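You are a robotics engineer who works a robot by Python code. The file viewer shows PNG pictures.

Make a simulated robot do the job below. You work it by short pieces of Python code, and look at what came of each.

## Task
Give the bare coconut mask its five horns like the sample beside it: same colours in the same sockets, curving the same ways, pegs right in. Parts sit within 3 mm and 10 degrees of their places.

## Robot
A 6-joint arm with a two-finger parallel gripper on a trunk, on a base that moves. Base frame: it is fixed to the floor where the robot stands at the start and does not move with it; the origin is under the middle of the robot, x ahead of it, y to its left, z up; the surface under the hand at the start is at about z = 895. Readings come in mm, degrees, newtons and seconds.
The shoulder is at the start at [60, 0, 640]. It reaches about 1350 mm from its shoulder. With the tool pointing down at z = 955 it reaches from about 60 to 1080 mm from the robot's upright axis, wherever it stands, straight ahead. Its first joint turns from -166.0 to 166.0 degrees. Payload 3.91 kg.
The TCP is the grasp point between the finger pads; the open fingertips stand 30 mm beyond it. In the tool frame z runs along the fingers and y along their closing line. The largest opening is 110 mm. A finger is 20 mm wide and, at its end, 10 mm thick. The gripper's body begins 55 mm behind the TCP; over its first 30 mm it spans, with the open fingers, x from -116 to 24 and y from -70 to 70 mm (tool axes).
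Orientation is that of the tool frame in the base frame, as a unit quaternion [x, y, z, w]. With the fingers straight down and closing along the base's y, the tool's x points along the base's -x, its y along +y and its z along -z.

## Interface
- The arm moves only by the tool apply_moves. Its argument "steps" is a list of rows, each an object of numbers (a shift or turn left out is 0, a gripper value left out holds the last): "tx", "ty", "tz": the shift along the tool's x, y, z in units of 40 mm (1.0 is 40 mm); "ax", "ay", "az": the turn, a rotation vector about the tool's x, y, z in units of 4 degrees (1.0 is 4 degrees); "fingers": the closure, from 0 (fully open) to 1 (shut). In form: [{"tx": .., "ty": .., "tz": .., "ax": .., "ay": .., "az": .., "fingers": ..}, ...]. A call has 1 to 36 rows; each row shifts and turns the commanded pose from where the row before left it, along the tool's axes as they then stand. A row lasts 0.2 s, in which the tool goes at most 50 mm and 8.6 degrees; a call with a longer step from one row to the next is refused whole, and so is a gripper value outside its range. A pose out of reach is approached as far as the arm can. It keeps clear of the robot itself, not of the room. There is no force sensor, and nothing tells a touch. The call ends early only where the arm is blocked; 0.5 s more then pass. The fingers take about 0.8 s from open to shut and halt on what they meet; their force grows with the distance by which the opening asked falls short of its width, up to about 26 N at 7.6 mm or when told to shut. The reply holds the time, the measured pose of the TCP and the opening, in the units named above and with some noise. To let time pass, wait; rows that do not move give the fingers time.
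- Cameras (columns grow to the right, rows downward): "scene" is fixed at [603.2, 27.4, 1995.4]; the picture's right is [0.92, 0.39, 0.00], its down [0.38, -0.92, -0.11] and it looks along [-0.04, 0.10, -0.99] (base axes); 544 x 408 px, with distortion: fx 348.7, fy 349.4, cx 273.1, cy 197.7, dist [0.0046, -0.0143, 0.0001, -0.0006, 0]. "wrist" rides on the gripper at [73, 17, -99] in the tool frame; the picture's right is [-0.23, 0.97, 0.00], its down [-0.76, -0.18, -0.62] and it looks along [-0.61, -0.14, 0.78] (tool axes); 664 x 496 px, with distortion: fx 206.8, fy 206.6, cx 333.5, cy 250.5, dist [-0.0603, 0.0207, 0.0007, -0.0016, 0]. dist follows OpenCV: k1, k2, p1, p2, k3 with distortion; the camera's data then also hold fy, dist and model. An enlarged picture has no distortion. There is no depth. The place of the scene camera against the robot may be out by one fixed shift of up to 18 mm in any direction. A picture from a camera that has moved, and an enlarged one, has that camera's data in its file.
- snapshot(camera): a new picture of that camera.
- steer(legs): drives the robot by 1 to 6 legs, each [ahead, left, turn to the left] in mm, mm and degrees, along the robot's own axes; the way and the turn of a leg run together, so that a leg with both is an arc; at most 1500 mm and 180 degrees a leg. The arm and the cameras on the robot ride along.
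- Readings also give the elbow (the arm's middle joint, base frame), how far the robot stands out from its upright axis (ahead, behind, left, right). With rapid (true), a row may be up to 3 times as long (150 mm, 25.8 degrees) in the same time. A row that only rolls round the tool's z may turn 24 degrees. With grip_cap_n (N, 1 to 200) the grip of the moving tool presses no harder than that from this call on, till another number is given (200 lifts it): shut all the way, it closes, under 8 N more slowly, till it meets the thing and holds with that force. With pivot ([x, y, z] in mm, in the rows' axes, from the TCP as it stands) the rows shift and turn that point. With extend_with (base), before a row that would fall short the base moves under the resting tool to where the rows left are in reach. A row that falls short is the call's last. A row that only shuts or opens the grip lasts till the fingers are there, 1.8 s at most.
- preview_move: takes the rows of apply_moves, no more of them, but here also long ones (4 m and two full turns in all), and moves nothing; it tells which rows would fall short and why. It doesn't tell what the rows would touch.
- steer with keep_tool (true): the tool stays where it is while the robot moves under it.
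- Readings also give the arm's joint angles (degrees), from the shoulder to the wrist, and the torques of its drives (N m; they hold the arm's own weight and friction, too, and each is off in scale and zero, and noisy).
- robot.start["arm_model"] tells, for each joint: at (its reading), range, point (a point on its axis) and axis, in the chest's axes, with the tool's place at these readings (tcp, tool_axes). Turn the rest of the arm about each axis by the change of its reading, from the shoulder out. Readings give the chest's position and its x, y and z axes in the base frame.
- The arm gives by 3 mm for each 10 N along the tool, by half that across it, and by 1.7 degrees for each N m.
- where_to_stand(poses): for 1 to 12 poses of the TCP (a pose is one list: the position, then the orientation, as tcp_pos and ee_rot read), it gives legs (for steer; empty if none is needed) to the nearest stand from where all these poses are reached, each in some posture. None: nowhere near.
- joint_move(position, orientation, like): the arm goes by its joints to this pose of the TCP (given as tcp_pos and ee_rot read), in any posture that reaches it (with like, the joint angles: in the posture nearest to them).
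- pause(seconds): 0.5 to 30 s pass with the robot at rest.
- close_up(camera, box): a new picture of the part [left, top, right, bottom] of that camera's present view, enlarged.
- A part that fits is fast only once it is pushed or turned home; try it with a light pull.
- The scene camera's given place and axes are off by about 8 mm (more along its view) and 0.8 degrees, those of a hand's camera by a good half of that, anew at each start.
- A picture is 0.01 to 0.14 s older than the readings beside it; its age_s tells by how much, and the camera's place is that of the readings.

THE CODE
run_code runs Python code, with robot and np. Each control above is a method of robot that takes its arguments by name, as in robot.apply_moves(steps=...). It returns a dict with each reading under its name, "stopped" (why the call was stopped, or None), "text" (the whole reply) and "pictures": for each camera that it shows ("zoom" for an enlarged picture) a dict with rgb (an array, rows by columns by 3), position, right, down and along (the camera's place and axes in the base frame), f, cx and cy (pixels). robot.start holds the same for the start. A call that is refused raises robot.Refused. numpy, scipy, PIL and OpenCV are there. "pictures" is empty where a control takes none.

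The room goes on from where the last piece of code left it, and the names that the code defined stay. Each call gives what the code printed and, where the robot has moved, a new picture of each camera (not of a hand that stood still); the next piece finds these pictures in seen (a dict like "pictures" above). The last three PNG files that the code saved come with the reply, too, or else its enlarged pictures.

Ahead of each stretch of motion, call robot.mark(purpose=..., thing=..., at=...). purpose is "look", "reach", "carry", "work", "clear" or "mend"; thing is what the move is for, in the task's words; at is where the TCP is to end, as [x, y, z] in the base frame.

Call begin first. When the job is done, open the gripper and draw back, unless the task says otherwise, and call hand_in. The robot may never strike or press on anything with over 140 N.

Request:
begin()

```text
The code runs in /workdir/runs/start0.
time_s: 0.0
tcp_pos: [541.5, -245.2, 1128.9]
ee_rot: [-0.001, 1.0, 0.0, 0.0]
finger_gap: 110.1
joint angles: [27.1, -4.7, 0.0, 88.8, 0.0, 95.8, -27.0]
joint torques: [-0.09, -19.94, 0.69, -21.79, -0.18, 0.19, 0.05]
elbow: [57.5, 4.6, 1236.0]
robot x, y, heading: [-0.2, 2.0, -0.0]
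stands out: [663.0, 305.0, 305.0, 315.0]
chest position: [60.8, -0.1, 639.7]
chest axes: [[1.0, 0.0, -0.0024], [0.0, 1.0, 0.0007], [0.0024, -0.0007, 1.0]]
at 0 s; pictures: scene, wrist
```

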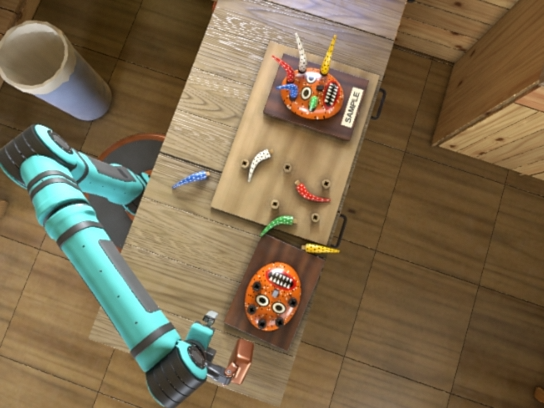

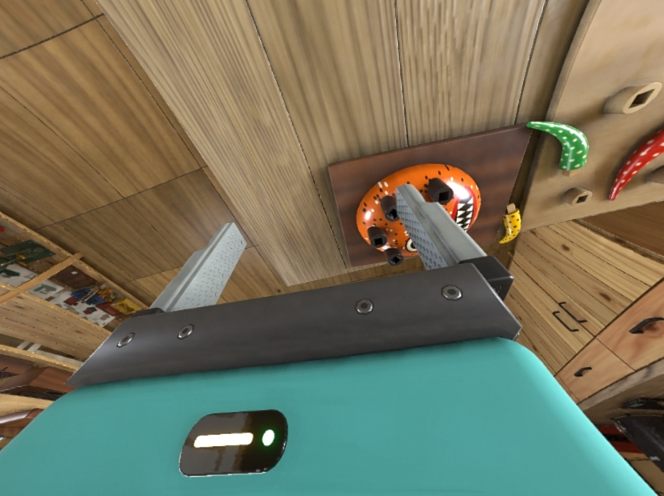

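```python
import json
print(robot.start.keys())
for k,v in robot.start.items():
    if k!='pictures': print(k, v)
for k,v in robot.start['pictures'].items():
    print(k, {a:b for a,b in v.items() if a!='rgb'})
from PIL import Image
def save(p,name):
    Image.fromarray(p['rgb'].astype(np.uint8)).save(name)
Z={}
for n,box in dict(sample=[262,28,372,138],bare=[225,232,345,352],mid=[225,135,345,255]).items():
    r=robot.close_up(camera='scene',box=box)
    Z[n]=r['pictures']['zoom']
    print({a:b for a,b in Z[n].items() if a!='rgb'},Z[n]['rgb'].shape)
    save(Z[n],n+'.png')
```

```text
dict_keys(['stopped', 'text', 'time_s', 'tcp_pos', 'ee_rot', 'finger_gap', 'joint angles', 'joint torques', 'elbow', 'robot x, y, heading', 'stands out', 'chest position', 'chest axes', 'pictures', 'arm_model'])
stopped None
text time_s: 0.0
tcp_pos: [541.5, -245.2, 1128.9]
ee_rot: [-0.001, 1.0, 0.0, 0.0]
finger_gap: 110.1
joint angles: [27.1, -4.7, 0.0, 88.8, 0.0, 95.8, -27.0]
joint torques: [-0.09, -19.94, 0.69, -21.79, -0.18, 0.19, 0.05]
elbow: [57.5, 4.6, 1236.0]
robot x, y, heading: [-0.2, 2.0, -0.0]
stands out: [663.0, 305.0, 305.0, 315.0]
chest position: [60.8, -0.1, 639.7]
chest axes: [[1.0, 0.0, -0.0024], [0.0, 1.0, 0.0007], [0.0024, -0.0007, 1.0]]
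time_s 0.0
tcp_pos [541.5, -245.2, 1128.9]
ee_rot [-0.001, 1.0, 0.0, 0.0]
finger_gap 110.1
joint angles [27.1, -4.7, 0.0, 88.8, 0.0, 95.8, -27.0]
joint torques [-0.09, -19.94, 0.69, -21.79, -0.18, 0.19, 0.05]
elbow [57.5, 4.6, 1236.0]
robot x, y, heading [-0.2, 2.0, -0.0]
stands out [663.0, 305.0, 305.0, 315.0]
chest position [60.8, -0.1, 639.7]
chest axes [[1.0, 0.0, -0.0024], [0.0, 1.0, 0.0007], [0.0024, -0.0007, 1.0]]
arm_model {'at': [27.05, -4.72, 0.0, 88.77, 0.04, 95.83, -27.04], 'range': [[-164.0, 164.0], [-84.0, 118.0], [0.0, 0.0], [2.0, 147.0], [-164.0, 164.0], [-115.0, 115.0], [-172.0, 172.0]], 'point': [[-1.2, 0.4, -149.3], [-1.5, 0.5, 0.7], [-15.0, 7.3, 177.9], [-5.4, 2.2, 595.3], [145.3, -74.8, 659.8], [474.8, -243.1, 699.4], [475.1, -243.2, 629.4]], 'axis': [[0.0024, -0.0007, -1.0], [0.4548, 0.8906, 0.0004], [0.0, 0.0, 0.0], [0.4548, 0.8906, 0.0004], [0.8855, -0.4523, 0.1062], [0.4547, 0.8906, 0.0011], [0.0047, -0.0012, -1.0]], 'slides': [False, False, False, False, False, False, False], 'tcp': [475.7, -243.4, 494.4], 'tool_axes': [[-1.0, 0.0002, -0.0047], [0.0002, 1.0, -0.0012], [0.0047, -0.0012, -1.0]]}
scene {'position': array([ 603.2,   27.4, 1995.4]), 'right': array([0.9226, 0.3858, 0.    ]), 'down': array([ 0.3833, -0.9166, -0.1138]), 'along': array([-0.0439,  0.105 , -0.9935]), 'f': 348.7, 'cx': 273.1, 'cy': 197.7, 'fy': 349.4, 'dist': array([ 0.0046, -0.0143,  0.0001, -0.0006,  0.    ]), 'model': 'radial', 'age_s': 0.101}
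wrist {'position': array([ 468. , -228.3, 1230.2]), 'right': array([ 2.270e-01,  9.739e-01, -8.000e-04]), 'down': array([ 0.7624, -0.1772,  0.6224]), 'along': array([ 0.606 , -0.1419, -0.7828]), 'f': 206.8, 'cx': 333.5, 'cy': 250.5, 'fy': 206.6, 'dist': array([-0.0603,  0.0207,  0.0007, -0.0016,  0.    ]), 'model': 'radial', 'age_s': 0.094}
{'position': array([ 603.2,   27.4, 1995.4]), 'right': array([0.9226, 0.3858, 0.    ]), 'down': array([ 0.3833, -0.9166, -0.1138]), 'along': array([-0.0439,  0.105 , -0.9935]), 'f': 1299.7, 'cx': 108.1, 'cy': 631.4, 'age_s': 0.101} (410, 544, 3)
{'position': array([ 603.2,   27.4, 1995.4]), 'right': array([0.9226, 0.3858, 0.    ]), 'down': array([ 0.3833, -0.9166, -0.1138]), 'along': array([-0.0439,  0.105 , -0.9935]), 'f': 1192.9, 'cx': 231.1, 'cy': -117.1, 'age_s': 0.101} (410, 544, 3)
{'position': array([ 603.2,   27.4, 1995.4]), 'right': array([0.9226, 0.3858, 0.    ]), 'down': array([ 0.3833, -0.9166, -0.1138]), 'along': array([-0.0439,  0.105 , -0.9935]), 'f': 1192.0, 'cx': 231.1, 'cy': 214.0, 'age_s': 0.101} (410, 544, 3)
at 0 s; pictures: sample.png, bare.png, mid.png
```

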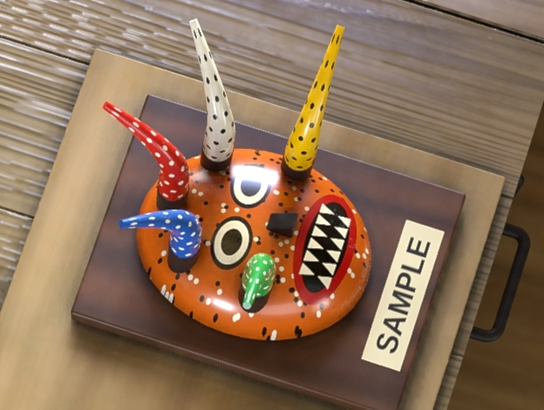

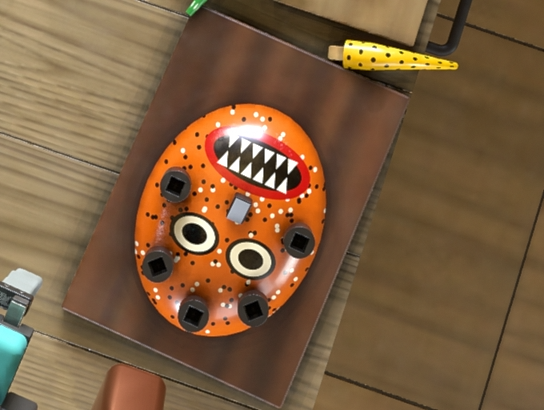

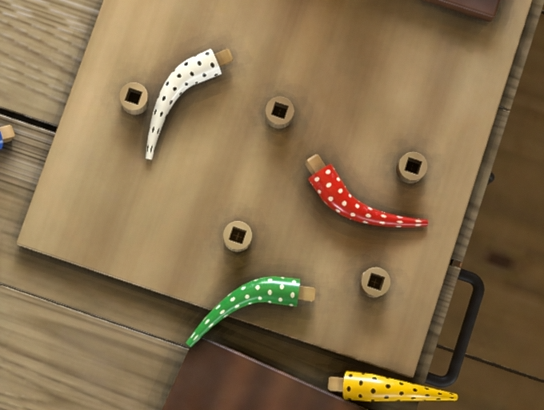

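```python
def zoom(cam,box,name=None,scale=2):
    r=robot.close_up(camera=cam,box=box)
    p=r['pictures']['zoom']
    if name:
        Z[name]=p
        im=Image.fromarray(p['rgb'].astype(np.uint8))
        im=im.resize((int(im.width*scale),int(im.height*scale)),Image.BICUBIC)
        im.save(name+'.png')
    return p
p=zoom('scene',[264,30,354,130],'s1');print(p['f'],p['rgb'].shape)
p=zoom('scene',[230,258,320,338],'b1');print(p['f'],p['rgb'].shape)
p=zoom('scene',[160,145,250,213],'blue1');print(p['f'],p['rgb'].shape)
```

```text
1429.8 (410, 544, 3)
1788.1 (410, 544, 3)
2104.4 (410, 544, 3)
at 0 s; pictures: s1.png, b1.png, blue1.png
```

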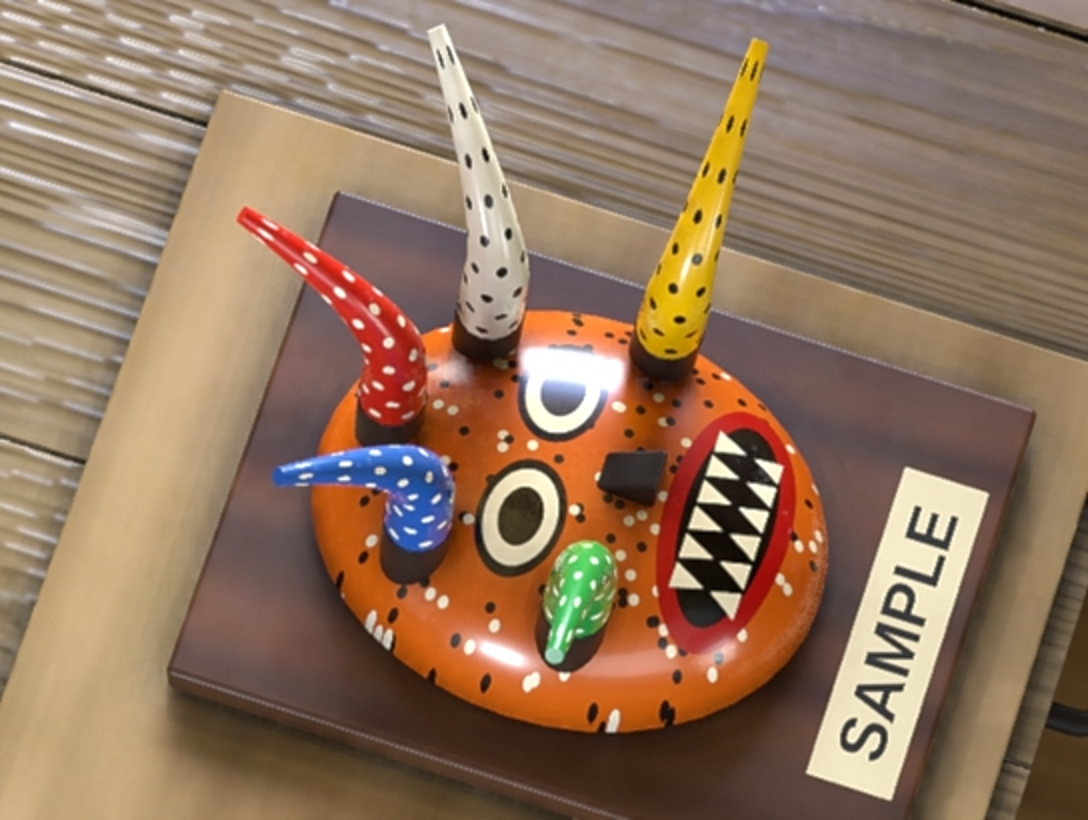

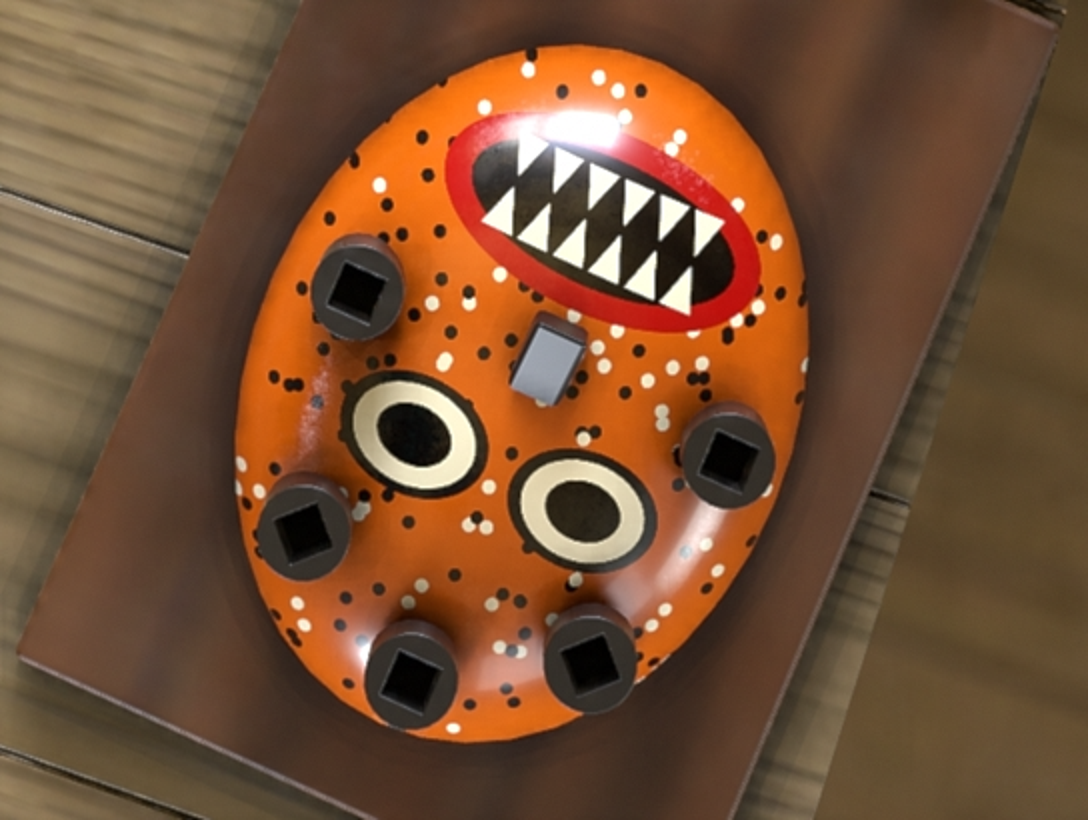

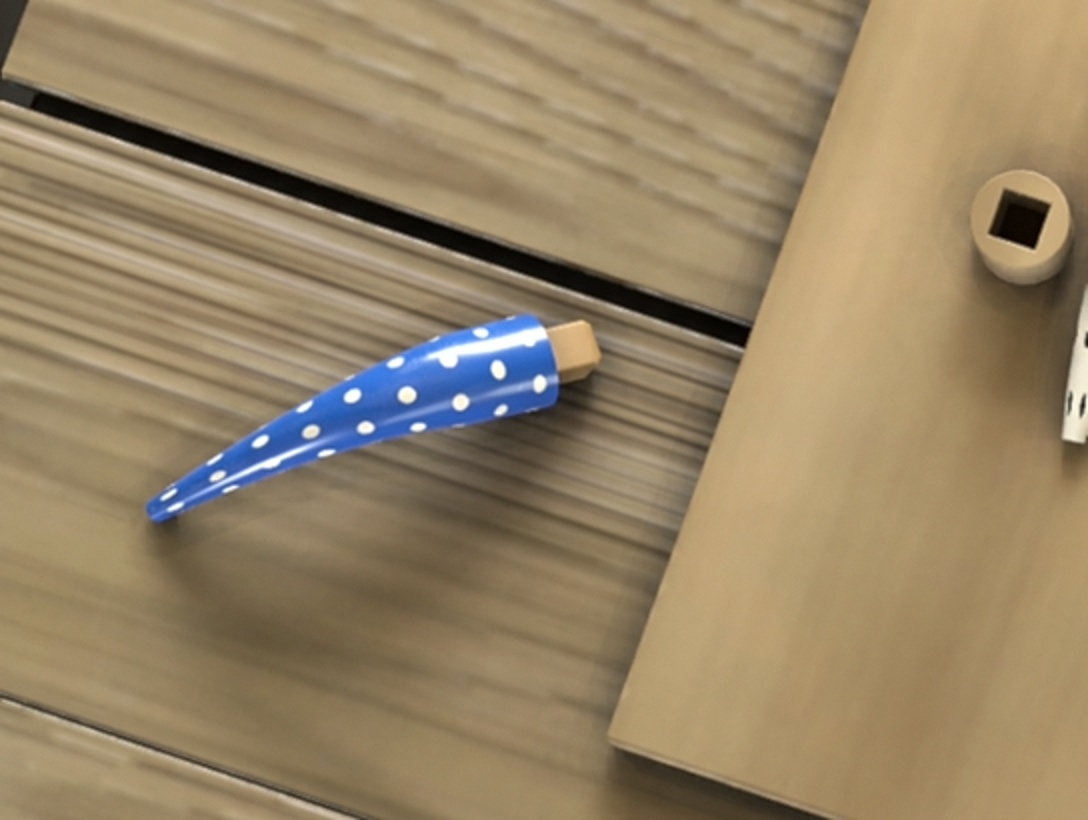

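```python
p=zoom('scene',[255,205,345,273],'gy1');print(p['f'],p['rgb'].shape)
p=zoom('scene',[232,135,322,203],'w1');print(p['f'],p['rgb'].shape)
p=zoom('scene',[262,160,352,228],'r1');print(p['f'],p['rgb'].shape)
```

```text
2104.4 (410, 544, 3)
2106.5 (410, 544, 3)
2104.4 (410, 544, 3)
at 0 s; pictures: gy1.png, w1.png, r1.png
```

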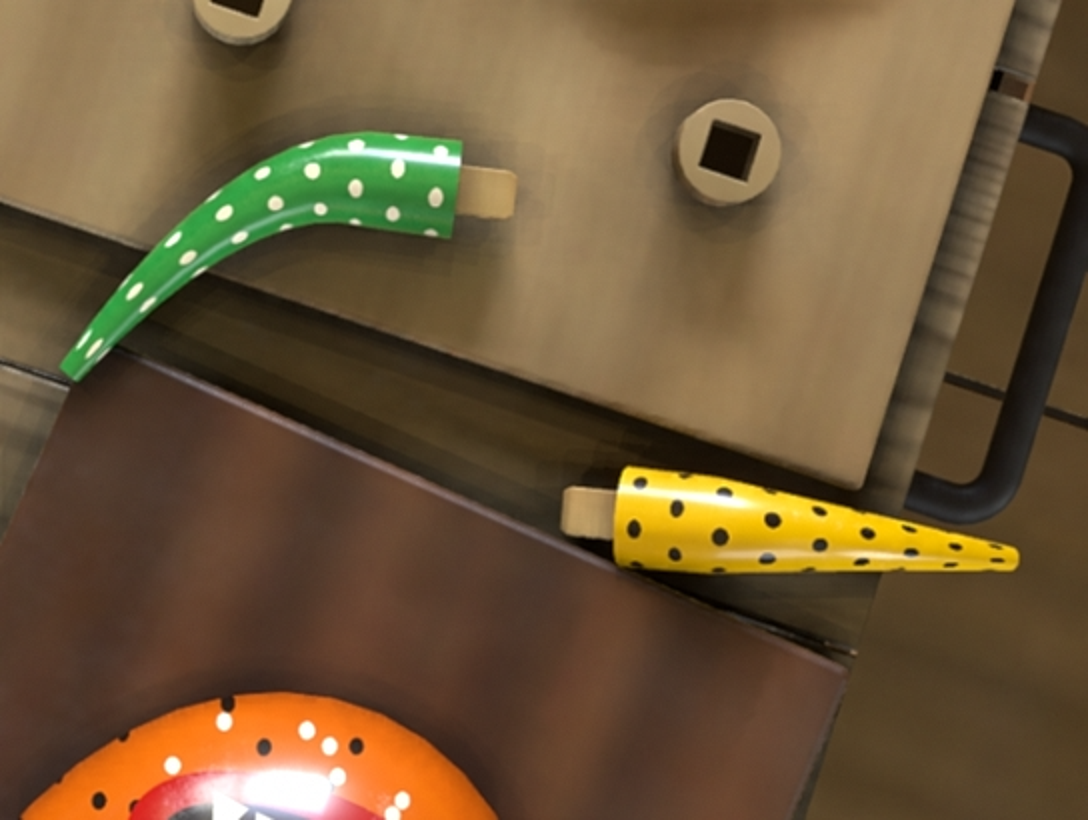

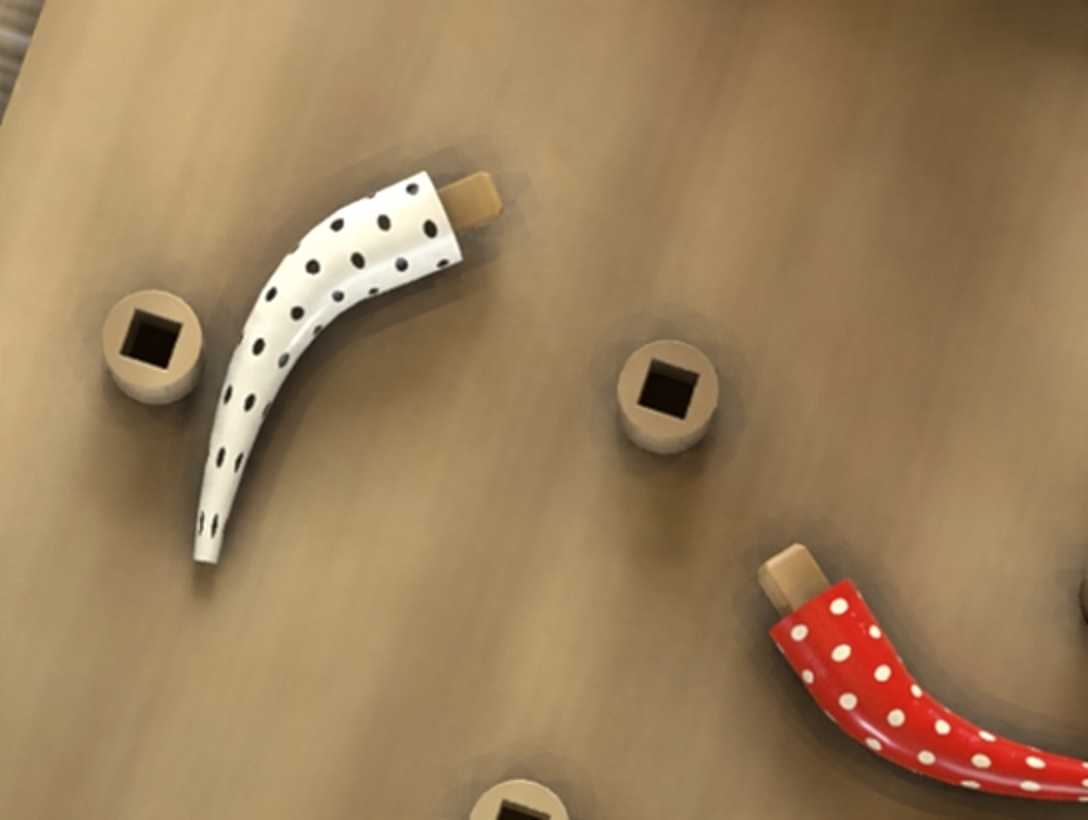

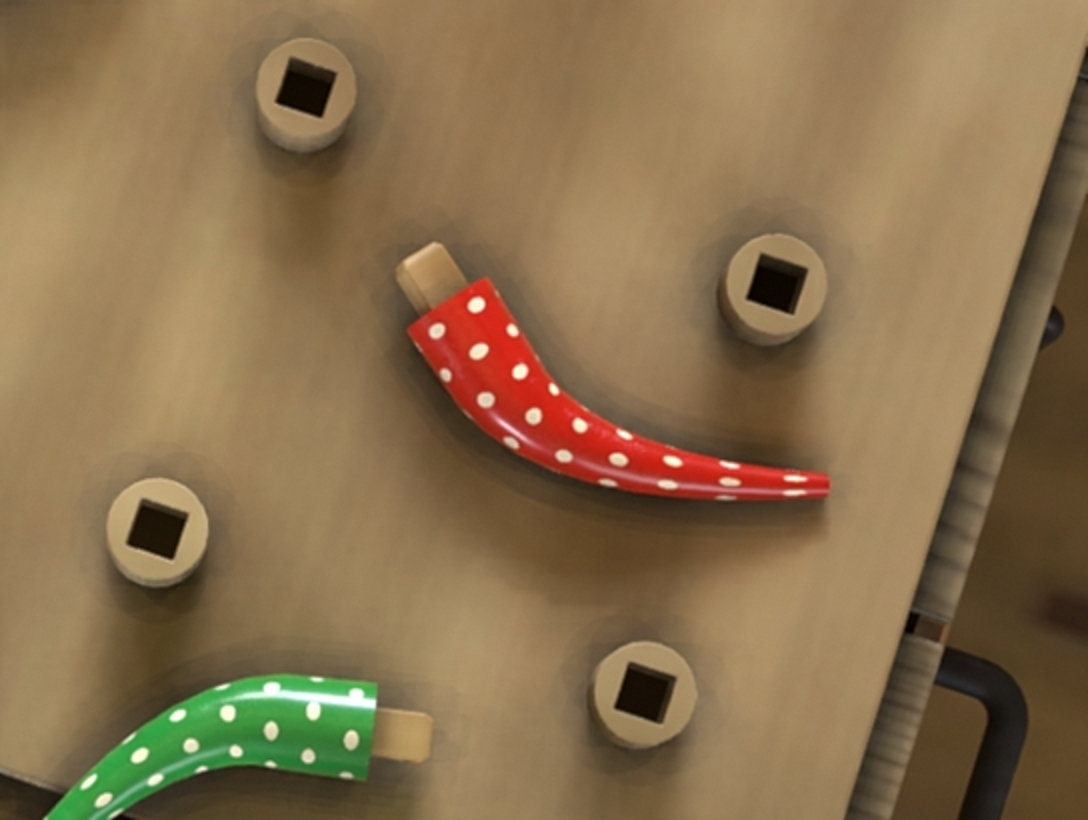

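```python
p=zoom('wrist',[340,150,500,270],'wb1');print(p['f'],p['rgb'].shape)
p=zoom('wrist',[480,100,664,250],'wgy1');print(p['f'],p['rgb'].shape)
p=zoom('wrist',[470,180,560,260],'wy1');print(p['f'],p['rgb'].shape)
```

```text
818.9 (498, 664, 3)
654.7 (498, 664, 3)
1224.7 (498, 664, 3)
at 0 s; pictures: wb1.png, wgy1.png, wy1.png
```

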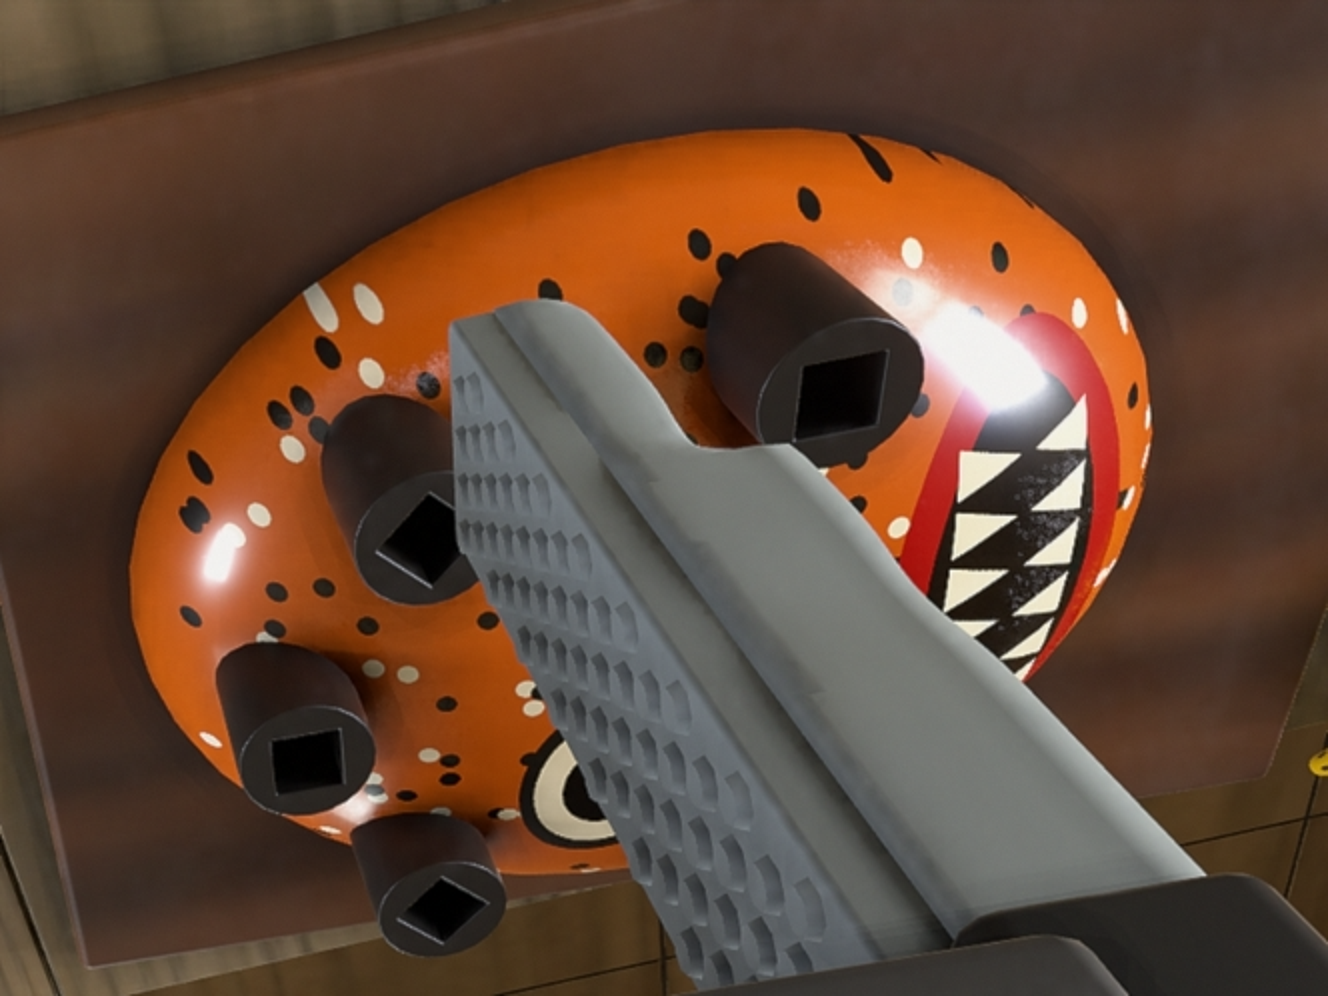

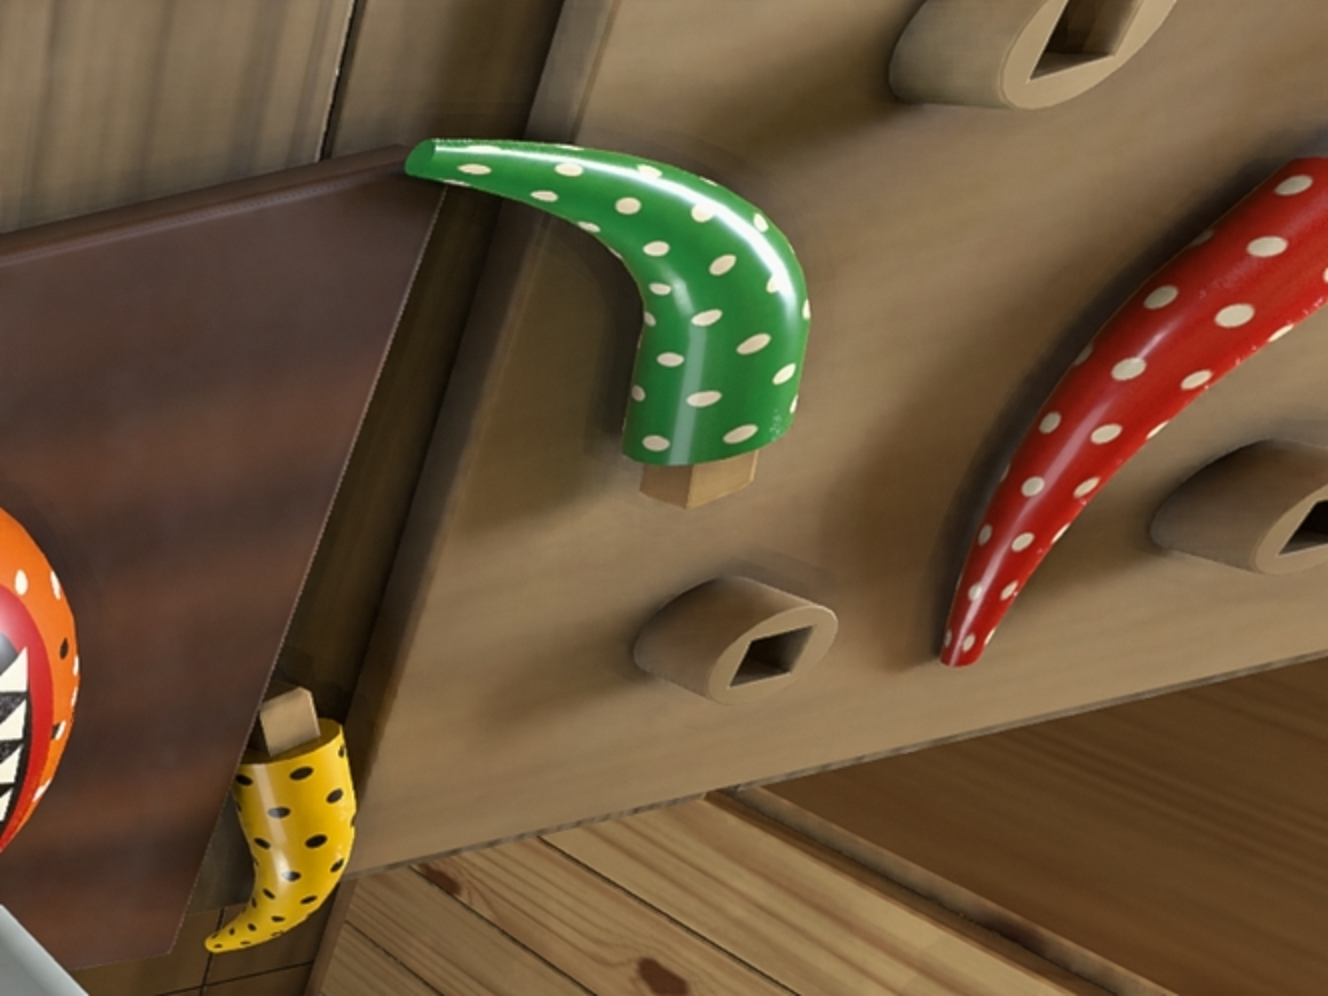

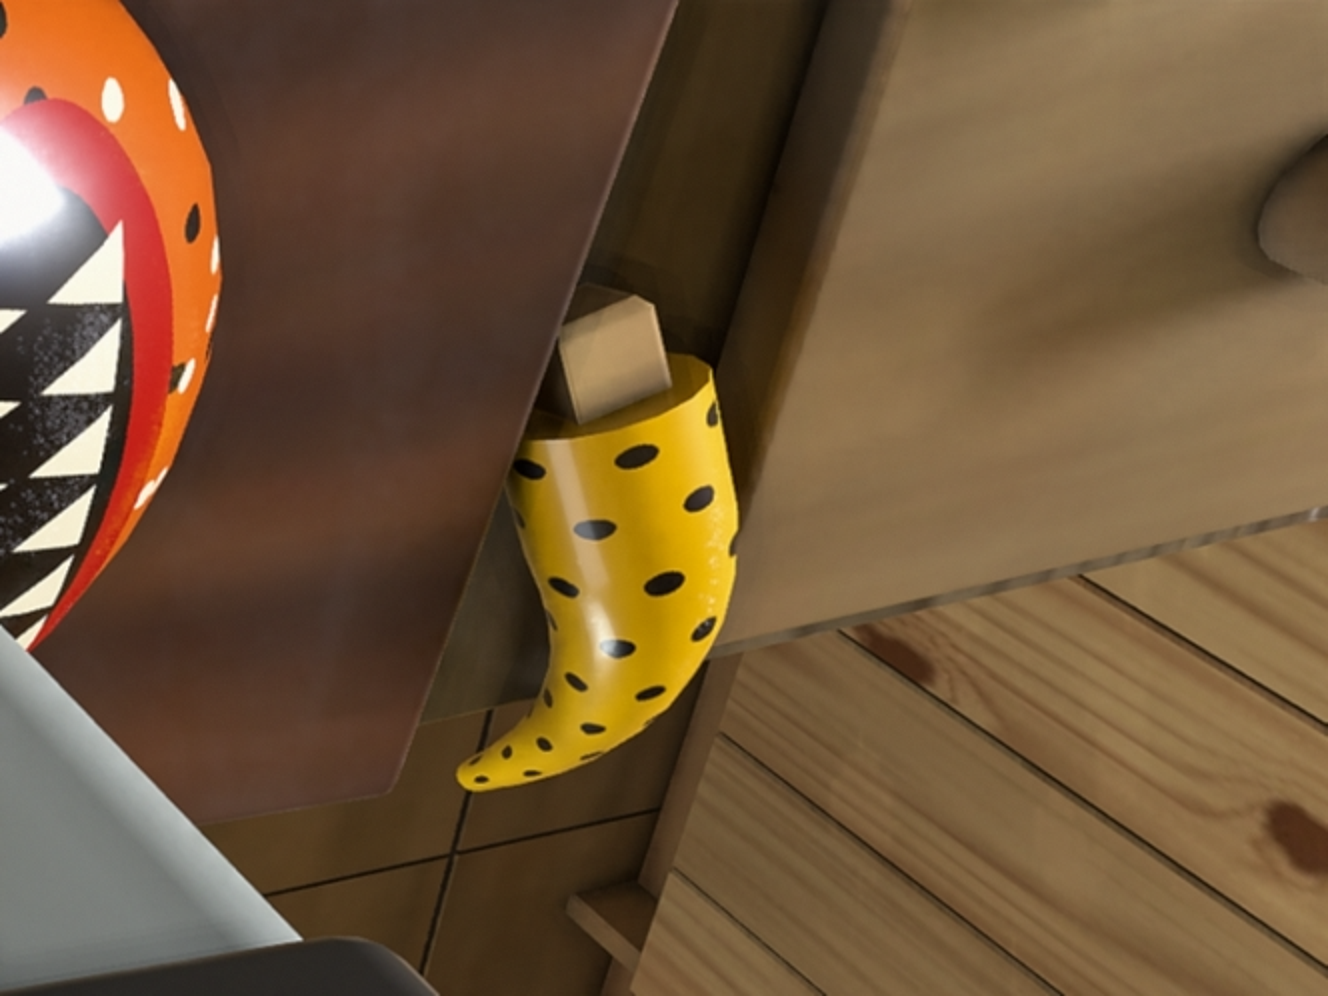

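```python
p=zoom('scene',[135,298,275,408],'grip1');print(p['f'],p['rgb'].shape)
p=zoom('scene',[0,100,300,408],'arm1');print(p['f'],p['rgb'].shape)
p=zoom('scene',[150,0,450,408],'table1');print(p['f'],p['rgb'].shape)
```

```text
1297.7 (410, 544, 3)
461.6 (410, 544, 3)
349.8 (410, 544, 3)
at 0 s; pictures: grip1.png, arm1.png, table1.png
```

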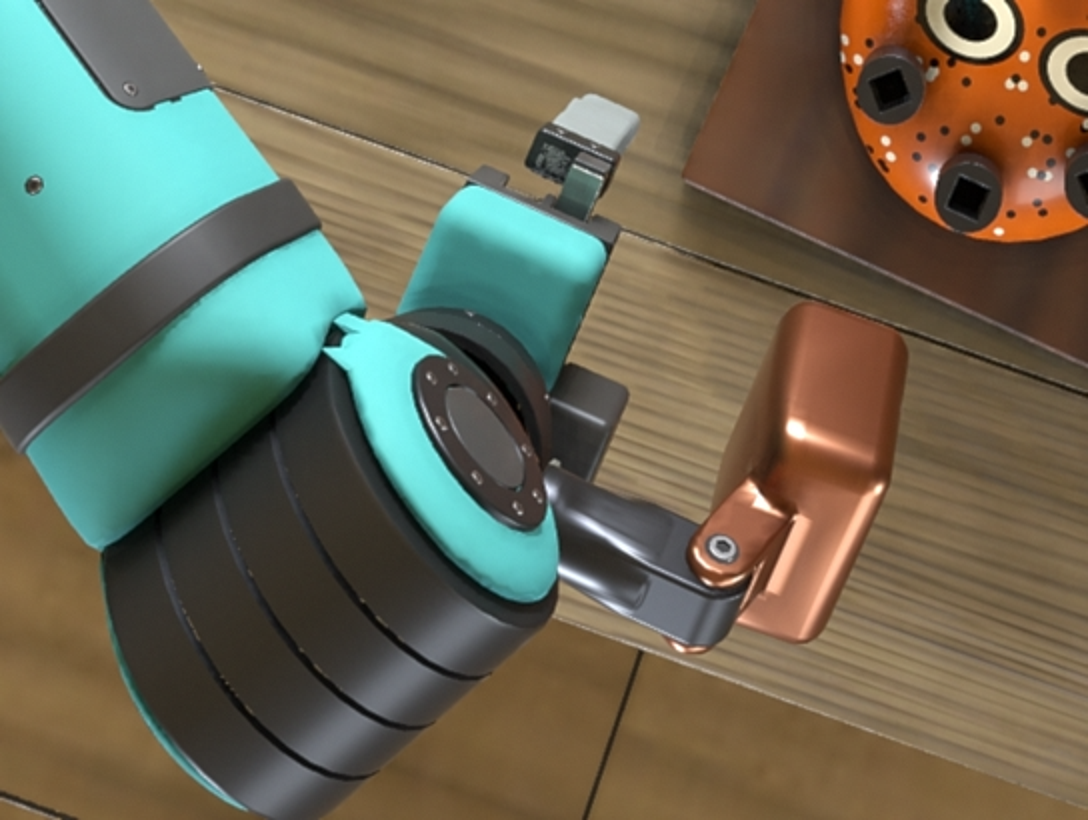

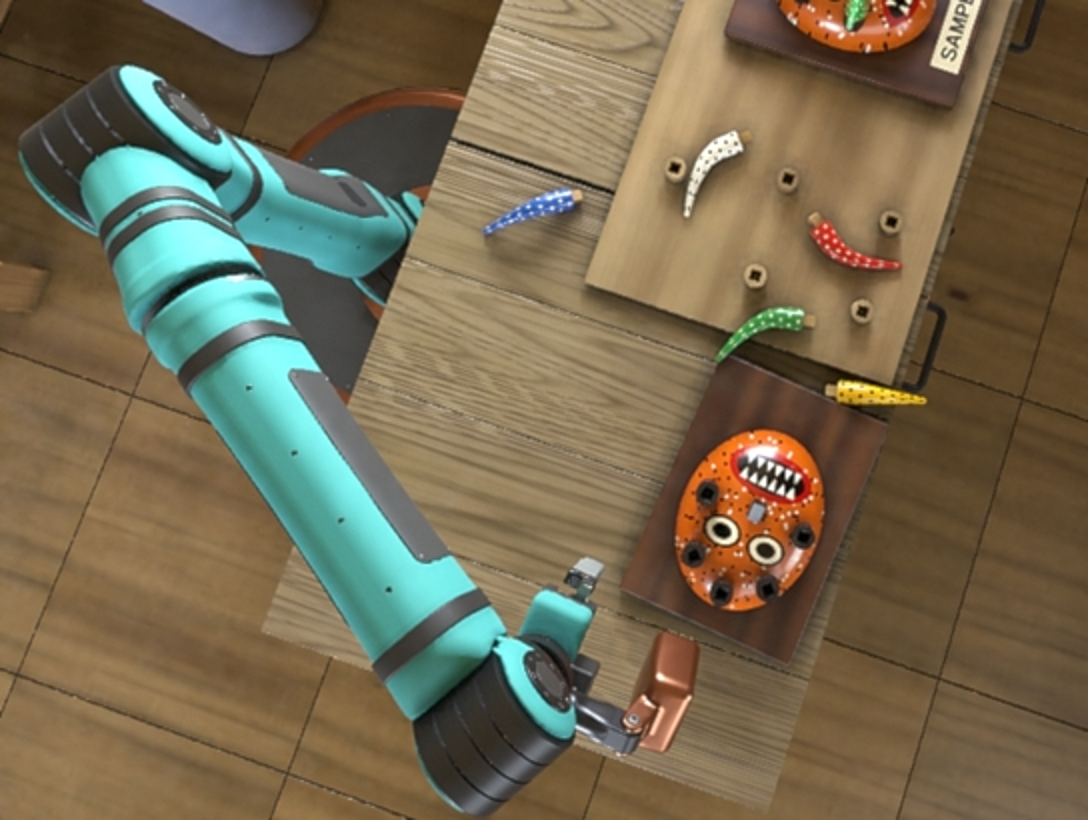

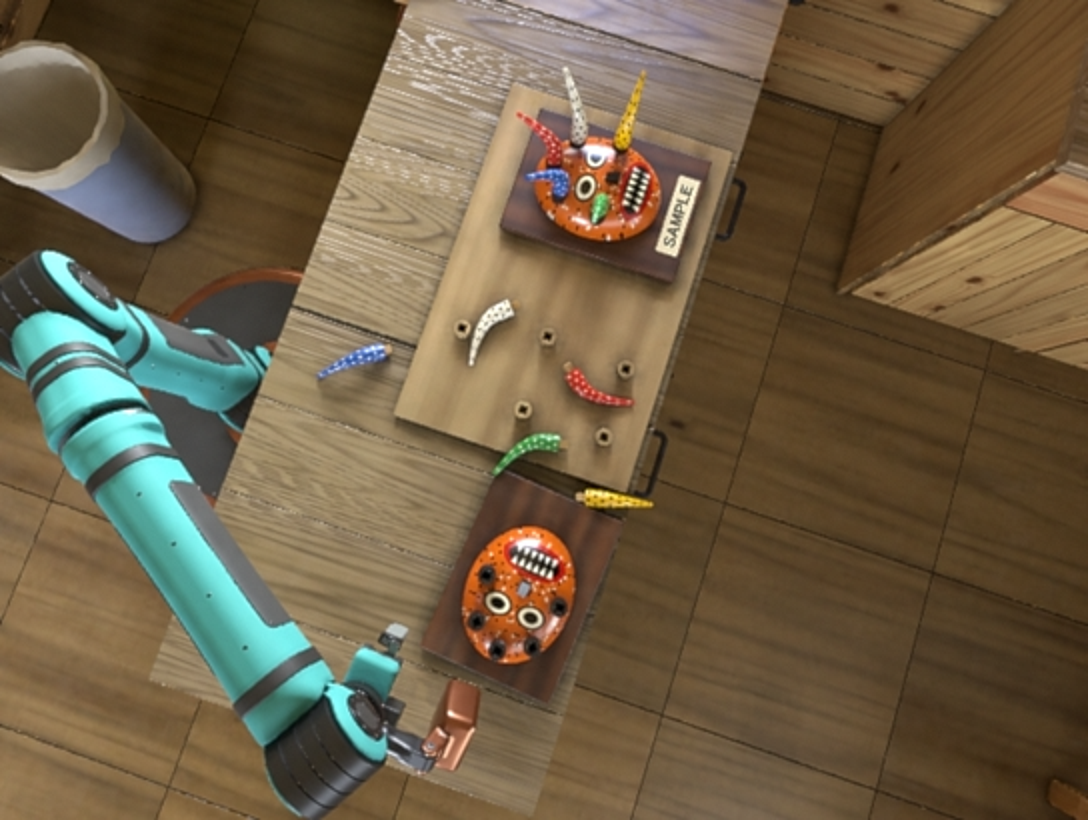

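```python
import time, os
print(os.cpu_count())
from scipy.spatial.transform import Rotation as Rot
from scipy.optimize import least_squares
import cv2
np.set_printoptions(precision=2,suppress=True,linewidth=160)
def unit(v): 
    v=np.array(v,float); return v/np.linalg.norm(v)
def ray(p,u,v,s=2):
    u=(u+.5)/s-.5; v=(v+.5)/s-.5
    d=p['along']+p['right']*(u-p['cx'])/p['f']+p['down']*(v-p['cy'])/p['f']
    return np.array(p['position'],float),unit(d)
def onz(p,u,v,z,s=2):
    o,d=ray(p,u,v,s); return o+d*(z-o[2])/d[2]
def tri(*rs):
    A=np.zeros((3,3));b=np.zeros(3)
    for o,d in rs:
        M=np.eye(3)-np.outer(d,d);A+=M;b+=M@o
    x=np.linalg.solve(A,b)
    return x,[round(float(np.linalg.norm(np.cross(x-o,d))),2) for o,d in rs]
pairs={'sockA':(('b1',357,291),('wb1',841,394)),
'sockC':(('b1',411,677),('wb1',307,761)),
'sockD':(('b1',589,663),('wb1',443,909)),
'sockB':(('b1',303,531),('wb1',430,540)),
'boardcornerFarR':(('gy1',848,672),('wy1',392,792)),
'boardcornerNear':(('gy1',90,342),('wgy1',445,148)),
'greentip':(('gy1',68,372),('wgy1',420,158)),
'yeltip':(('gy1',1017,558),('wy1',466,776)),
'stand':(('gy1',729,151),('wgy1',772,655)),
'traycorner':(('gy1',864,488),('wy1',705,655)),
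'redtip':(('r1',830,485),('wgy1',960,662)),
'yelpeg1':(('gy1',615,490),('wy1',670,388)),
'yelpeg2':(('gy1',613,539),('wy1',578,423)),
'yelpeg3':(('gy1',572,487),('wy1',654,304)),
'yelpeg4':(('gy1',570,536),('wy1',559,343)),
}
for k,v in pairs.items():
    print(k,*tri(*[ray(Z[a],u,w) for a,u,w in v]))
```

```text
2
sockA [ 610.29 -114.84  977.73] [3.94, 3.94]
sockC [ 666.52 -205.69  973.11] [2.95, 2.95]
sockD [ 709.99 -182.44  974.75] [3.5, 3.5]
sockB [ 622.9  -180.66  974.92] [3.44, 3.44]
boardcornerFarR [774.71  27.36 909.06] [4.23, 4.23]
boardcornerNear [563.38  28.54 910.44] [4.24, 4.24]
greentip [561.84  19.23 916.9 ] [3.76, 3.76]
yeltip [811.53  71.96 868.95] [4.01, 4.01]
stand [695.31 136.47 924.02] [4.3, 4.3]
traycorner [761.47  72.25 904.41] [4.63, 4.63]
redtip [721.46 206.82 906.28] [4.07, 4.07]
yelpeg1 [702.79  46.12 911.48] [3.47, 3.47]
yelpeg2 [706.57  34.86 911.24] [4.05, 4.05]
yelpeg3 [691.97  43.14 906.86] [4.41, 4.41]
yelpeg4 [695.94  31.73 906.68] [4.79, 4.79]
at 0 s; pictures: none, as the robot has not moved
```

```python
zs=985
S={'yellow':((667,330),(758,42)),'white':((491,312),(437,29)),'red':((392,395),(243,214)),'blue':((417,521),(278,477)),'green':((577,610),(555,656))}
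b=[onz(Z['s1'],*q,915) for q in [(338,191),(1034,411),(168,672)]]
print(b, np.degrees(np.arctan2(*(b[1]-b[0])[1::-1])), np.linalg.norm(b[1]-b[0]),np.linalg.norm(b[2]-b[0]))
for k,(a,t) in S.items():
    A=onz(Z['s1'],*a,zs);T=onz(Z['s1'],*t,zs+92)
    d=T-A
    print(k,A,T,np.hypot(*d[:2]).round(1),np.degrees(np.arctan2(d[1],d[0])).round(1))
b=[onz(Z['bare'],*q,907,s=1) for q in [(63,309),(280,408),(409,96),(196,8)]]
print(b, np.degrees(np.arctan2(*(b[2]-b[1])[1::-1])), np.linalg.norm(b[1]-b[0]),np.linalg.norm(b[2]-b[1]))
for k,q in dict(A=(357,291),B=(303,531),C=(411,677),D=(589,663),E=(728,457)).items():
    print(k,onz(Z['b1'],*q,975))
p=zoom('scene',[240,290,300,335],'b2');print(p['f'],p['rgb'].shape)
p=zoom('scene',[240,270,310,322],'b3');print(p['f'],p['rgb'].shape)
```

```text
[array([404.74, 593.57, 915.  ]), array([693.9 , 614.83, 915.  ]), array([419.45, 384.17, 915.  ])] 4.204653400390748 289.93903623047623 209.9121429514498
yellow [551.12 553.63 985.  ] [ 546.26  613.68 1077.  ] 60.2 94.6
white [488.2  534.94 985.  ] [ 443.34  575.76 1077.  ] 60.7 137.7
red [466.57 490.88 985.  ] [ 407.94  488.64 1077.  ] 58.7 -177.8
blue [493.56 449.49 985.  ] [ 454.7  407.3 1077. ] 57.4 -132.6
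green [560.63 440.65 985.  ] [ 563.69  385.45 1077.  ] 55.3 -86.8
[array([ 564.26, -263.89,  907.  ]), array([ 772.83, -267.4 ,  907.  ]), array([777.29,  26.1 , 907.  ]), array([569.8 ,  24.72, 907.  ])] 89.12879329237381 208.59367115790525 293.53601512740715
A [ 613.24 -117.91  975.  ]
B [ 624.85 -183.54  975.  ]
C [ 667.66 -208.01  975.  ]
D [ 711.52 -185.62  975.  ]
E [ 725.89 -119.66  975.  ]
3159.8 (410, 544, 3)
2708.3 (410, 544, 3)
at 0 s; pictures: b2.png, b3.png
```

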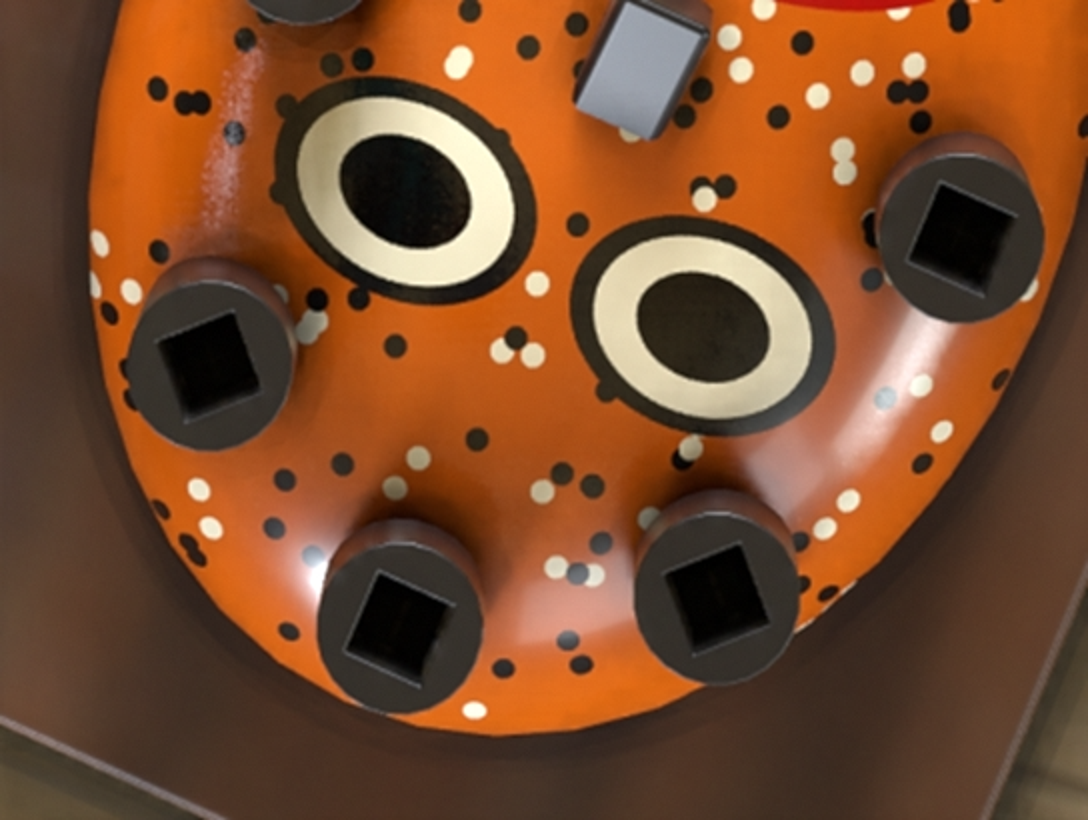

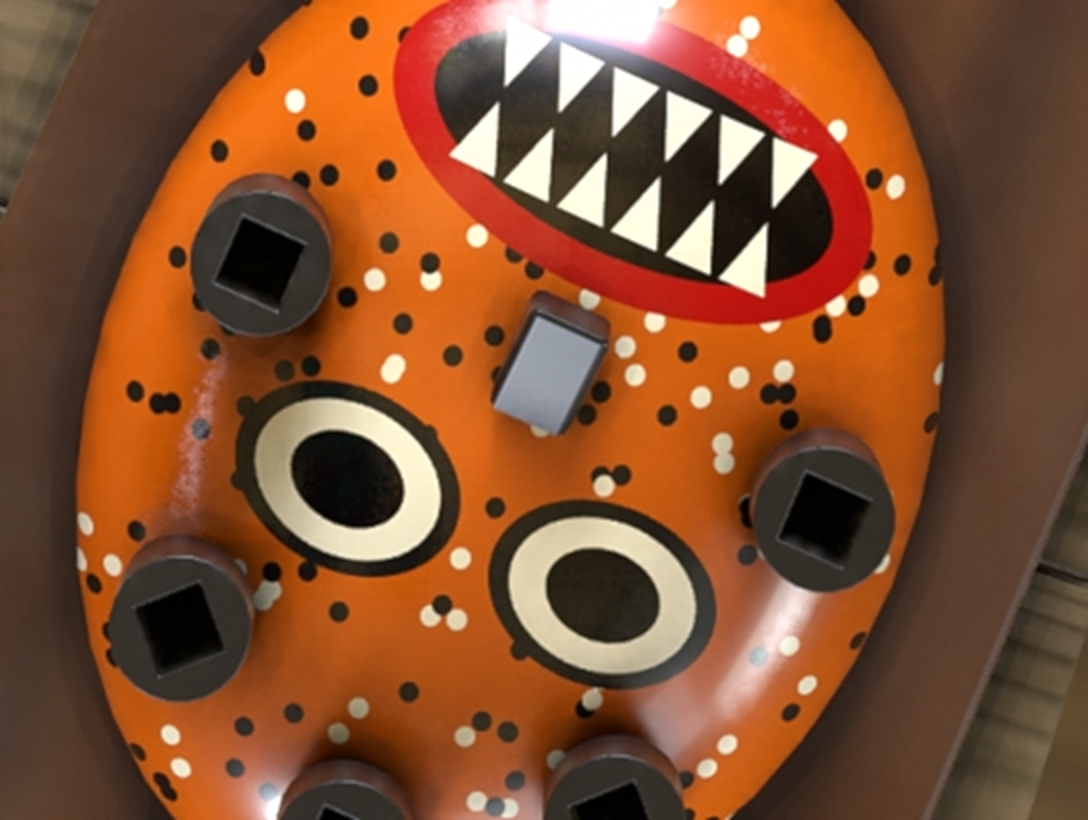

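```python
for q in [(410,0),(293,310),(150,680),(535,810),(787,0),(640,470)]:
    print('table',q,onz(Z['table1'],*q,895))
for q in [(511,85),(395,415),(627,490),(735,153)]:
    print('tray',q,onz(Z['table1'],*q,905))
for q in [(0,0),(1088,0),(0,819),(1088,819),(838,292),(160,200),(1050,790),(544,819)]:
    print('floor',q,onz(Z['table1'],*q,0))
p=zoom('wrist',[0,0,400,400],'wl1',1.5)
p=zoom('scene',[0,200,280,408],'sl1')
p=zoom('scene',[80,110,200,260],'sl2')
```

```text
table (410, 0) [121.94 696.78 895.  ]
table (293, 310) [164.2  133.43 895.  ]
table (150, 680) [ 204.58 -469.36  895.  ]
table (535, 810) [ 813.18 -415.89  895.  ]
table (787, 0) [710.92 943.07 895.  ]
table (640, 470) [772.4  110.69 895.  ]
tray (511, 85) [341.24 616.58 905.  ]
tray (395, 415) [385.8   41.67 905.  ]
tray (627, 490) [763.63  73.58 905.  ]
tray (735, 153) [724.59 649.11 905.  ]
floor (0, 0) [-1430.99   755.51    -0.  ]
floor (1088, 0) [1651.25 2044.4     0.  ]
floor (0, 819) [ -332.81 -1351.77     0.  ]
floor (1088, 819) [2362.81 -224.55    0.  ]
floor (838, 292) [1253.43  882.67    0.  ]
floor (160, 200) [-696.8   370.15    0.  ]
floor (1050, 790) [2246.11 -193.52    0.  ]
floor (544, 819) [1015.   -788.16    0.  ]
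at 0 s; pictures: wl1.png, sl1.png, sl2.png
```

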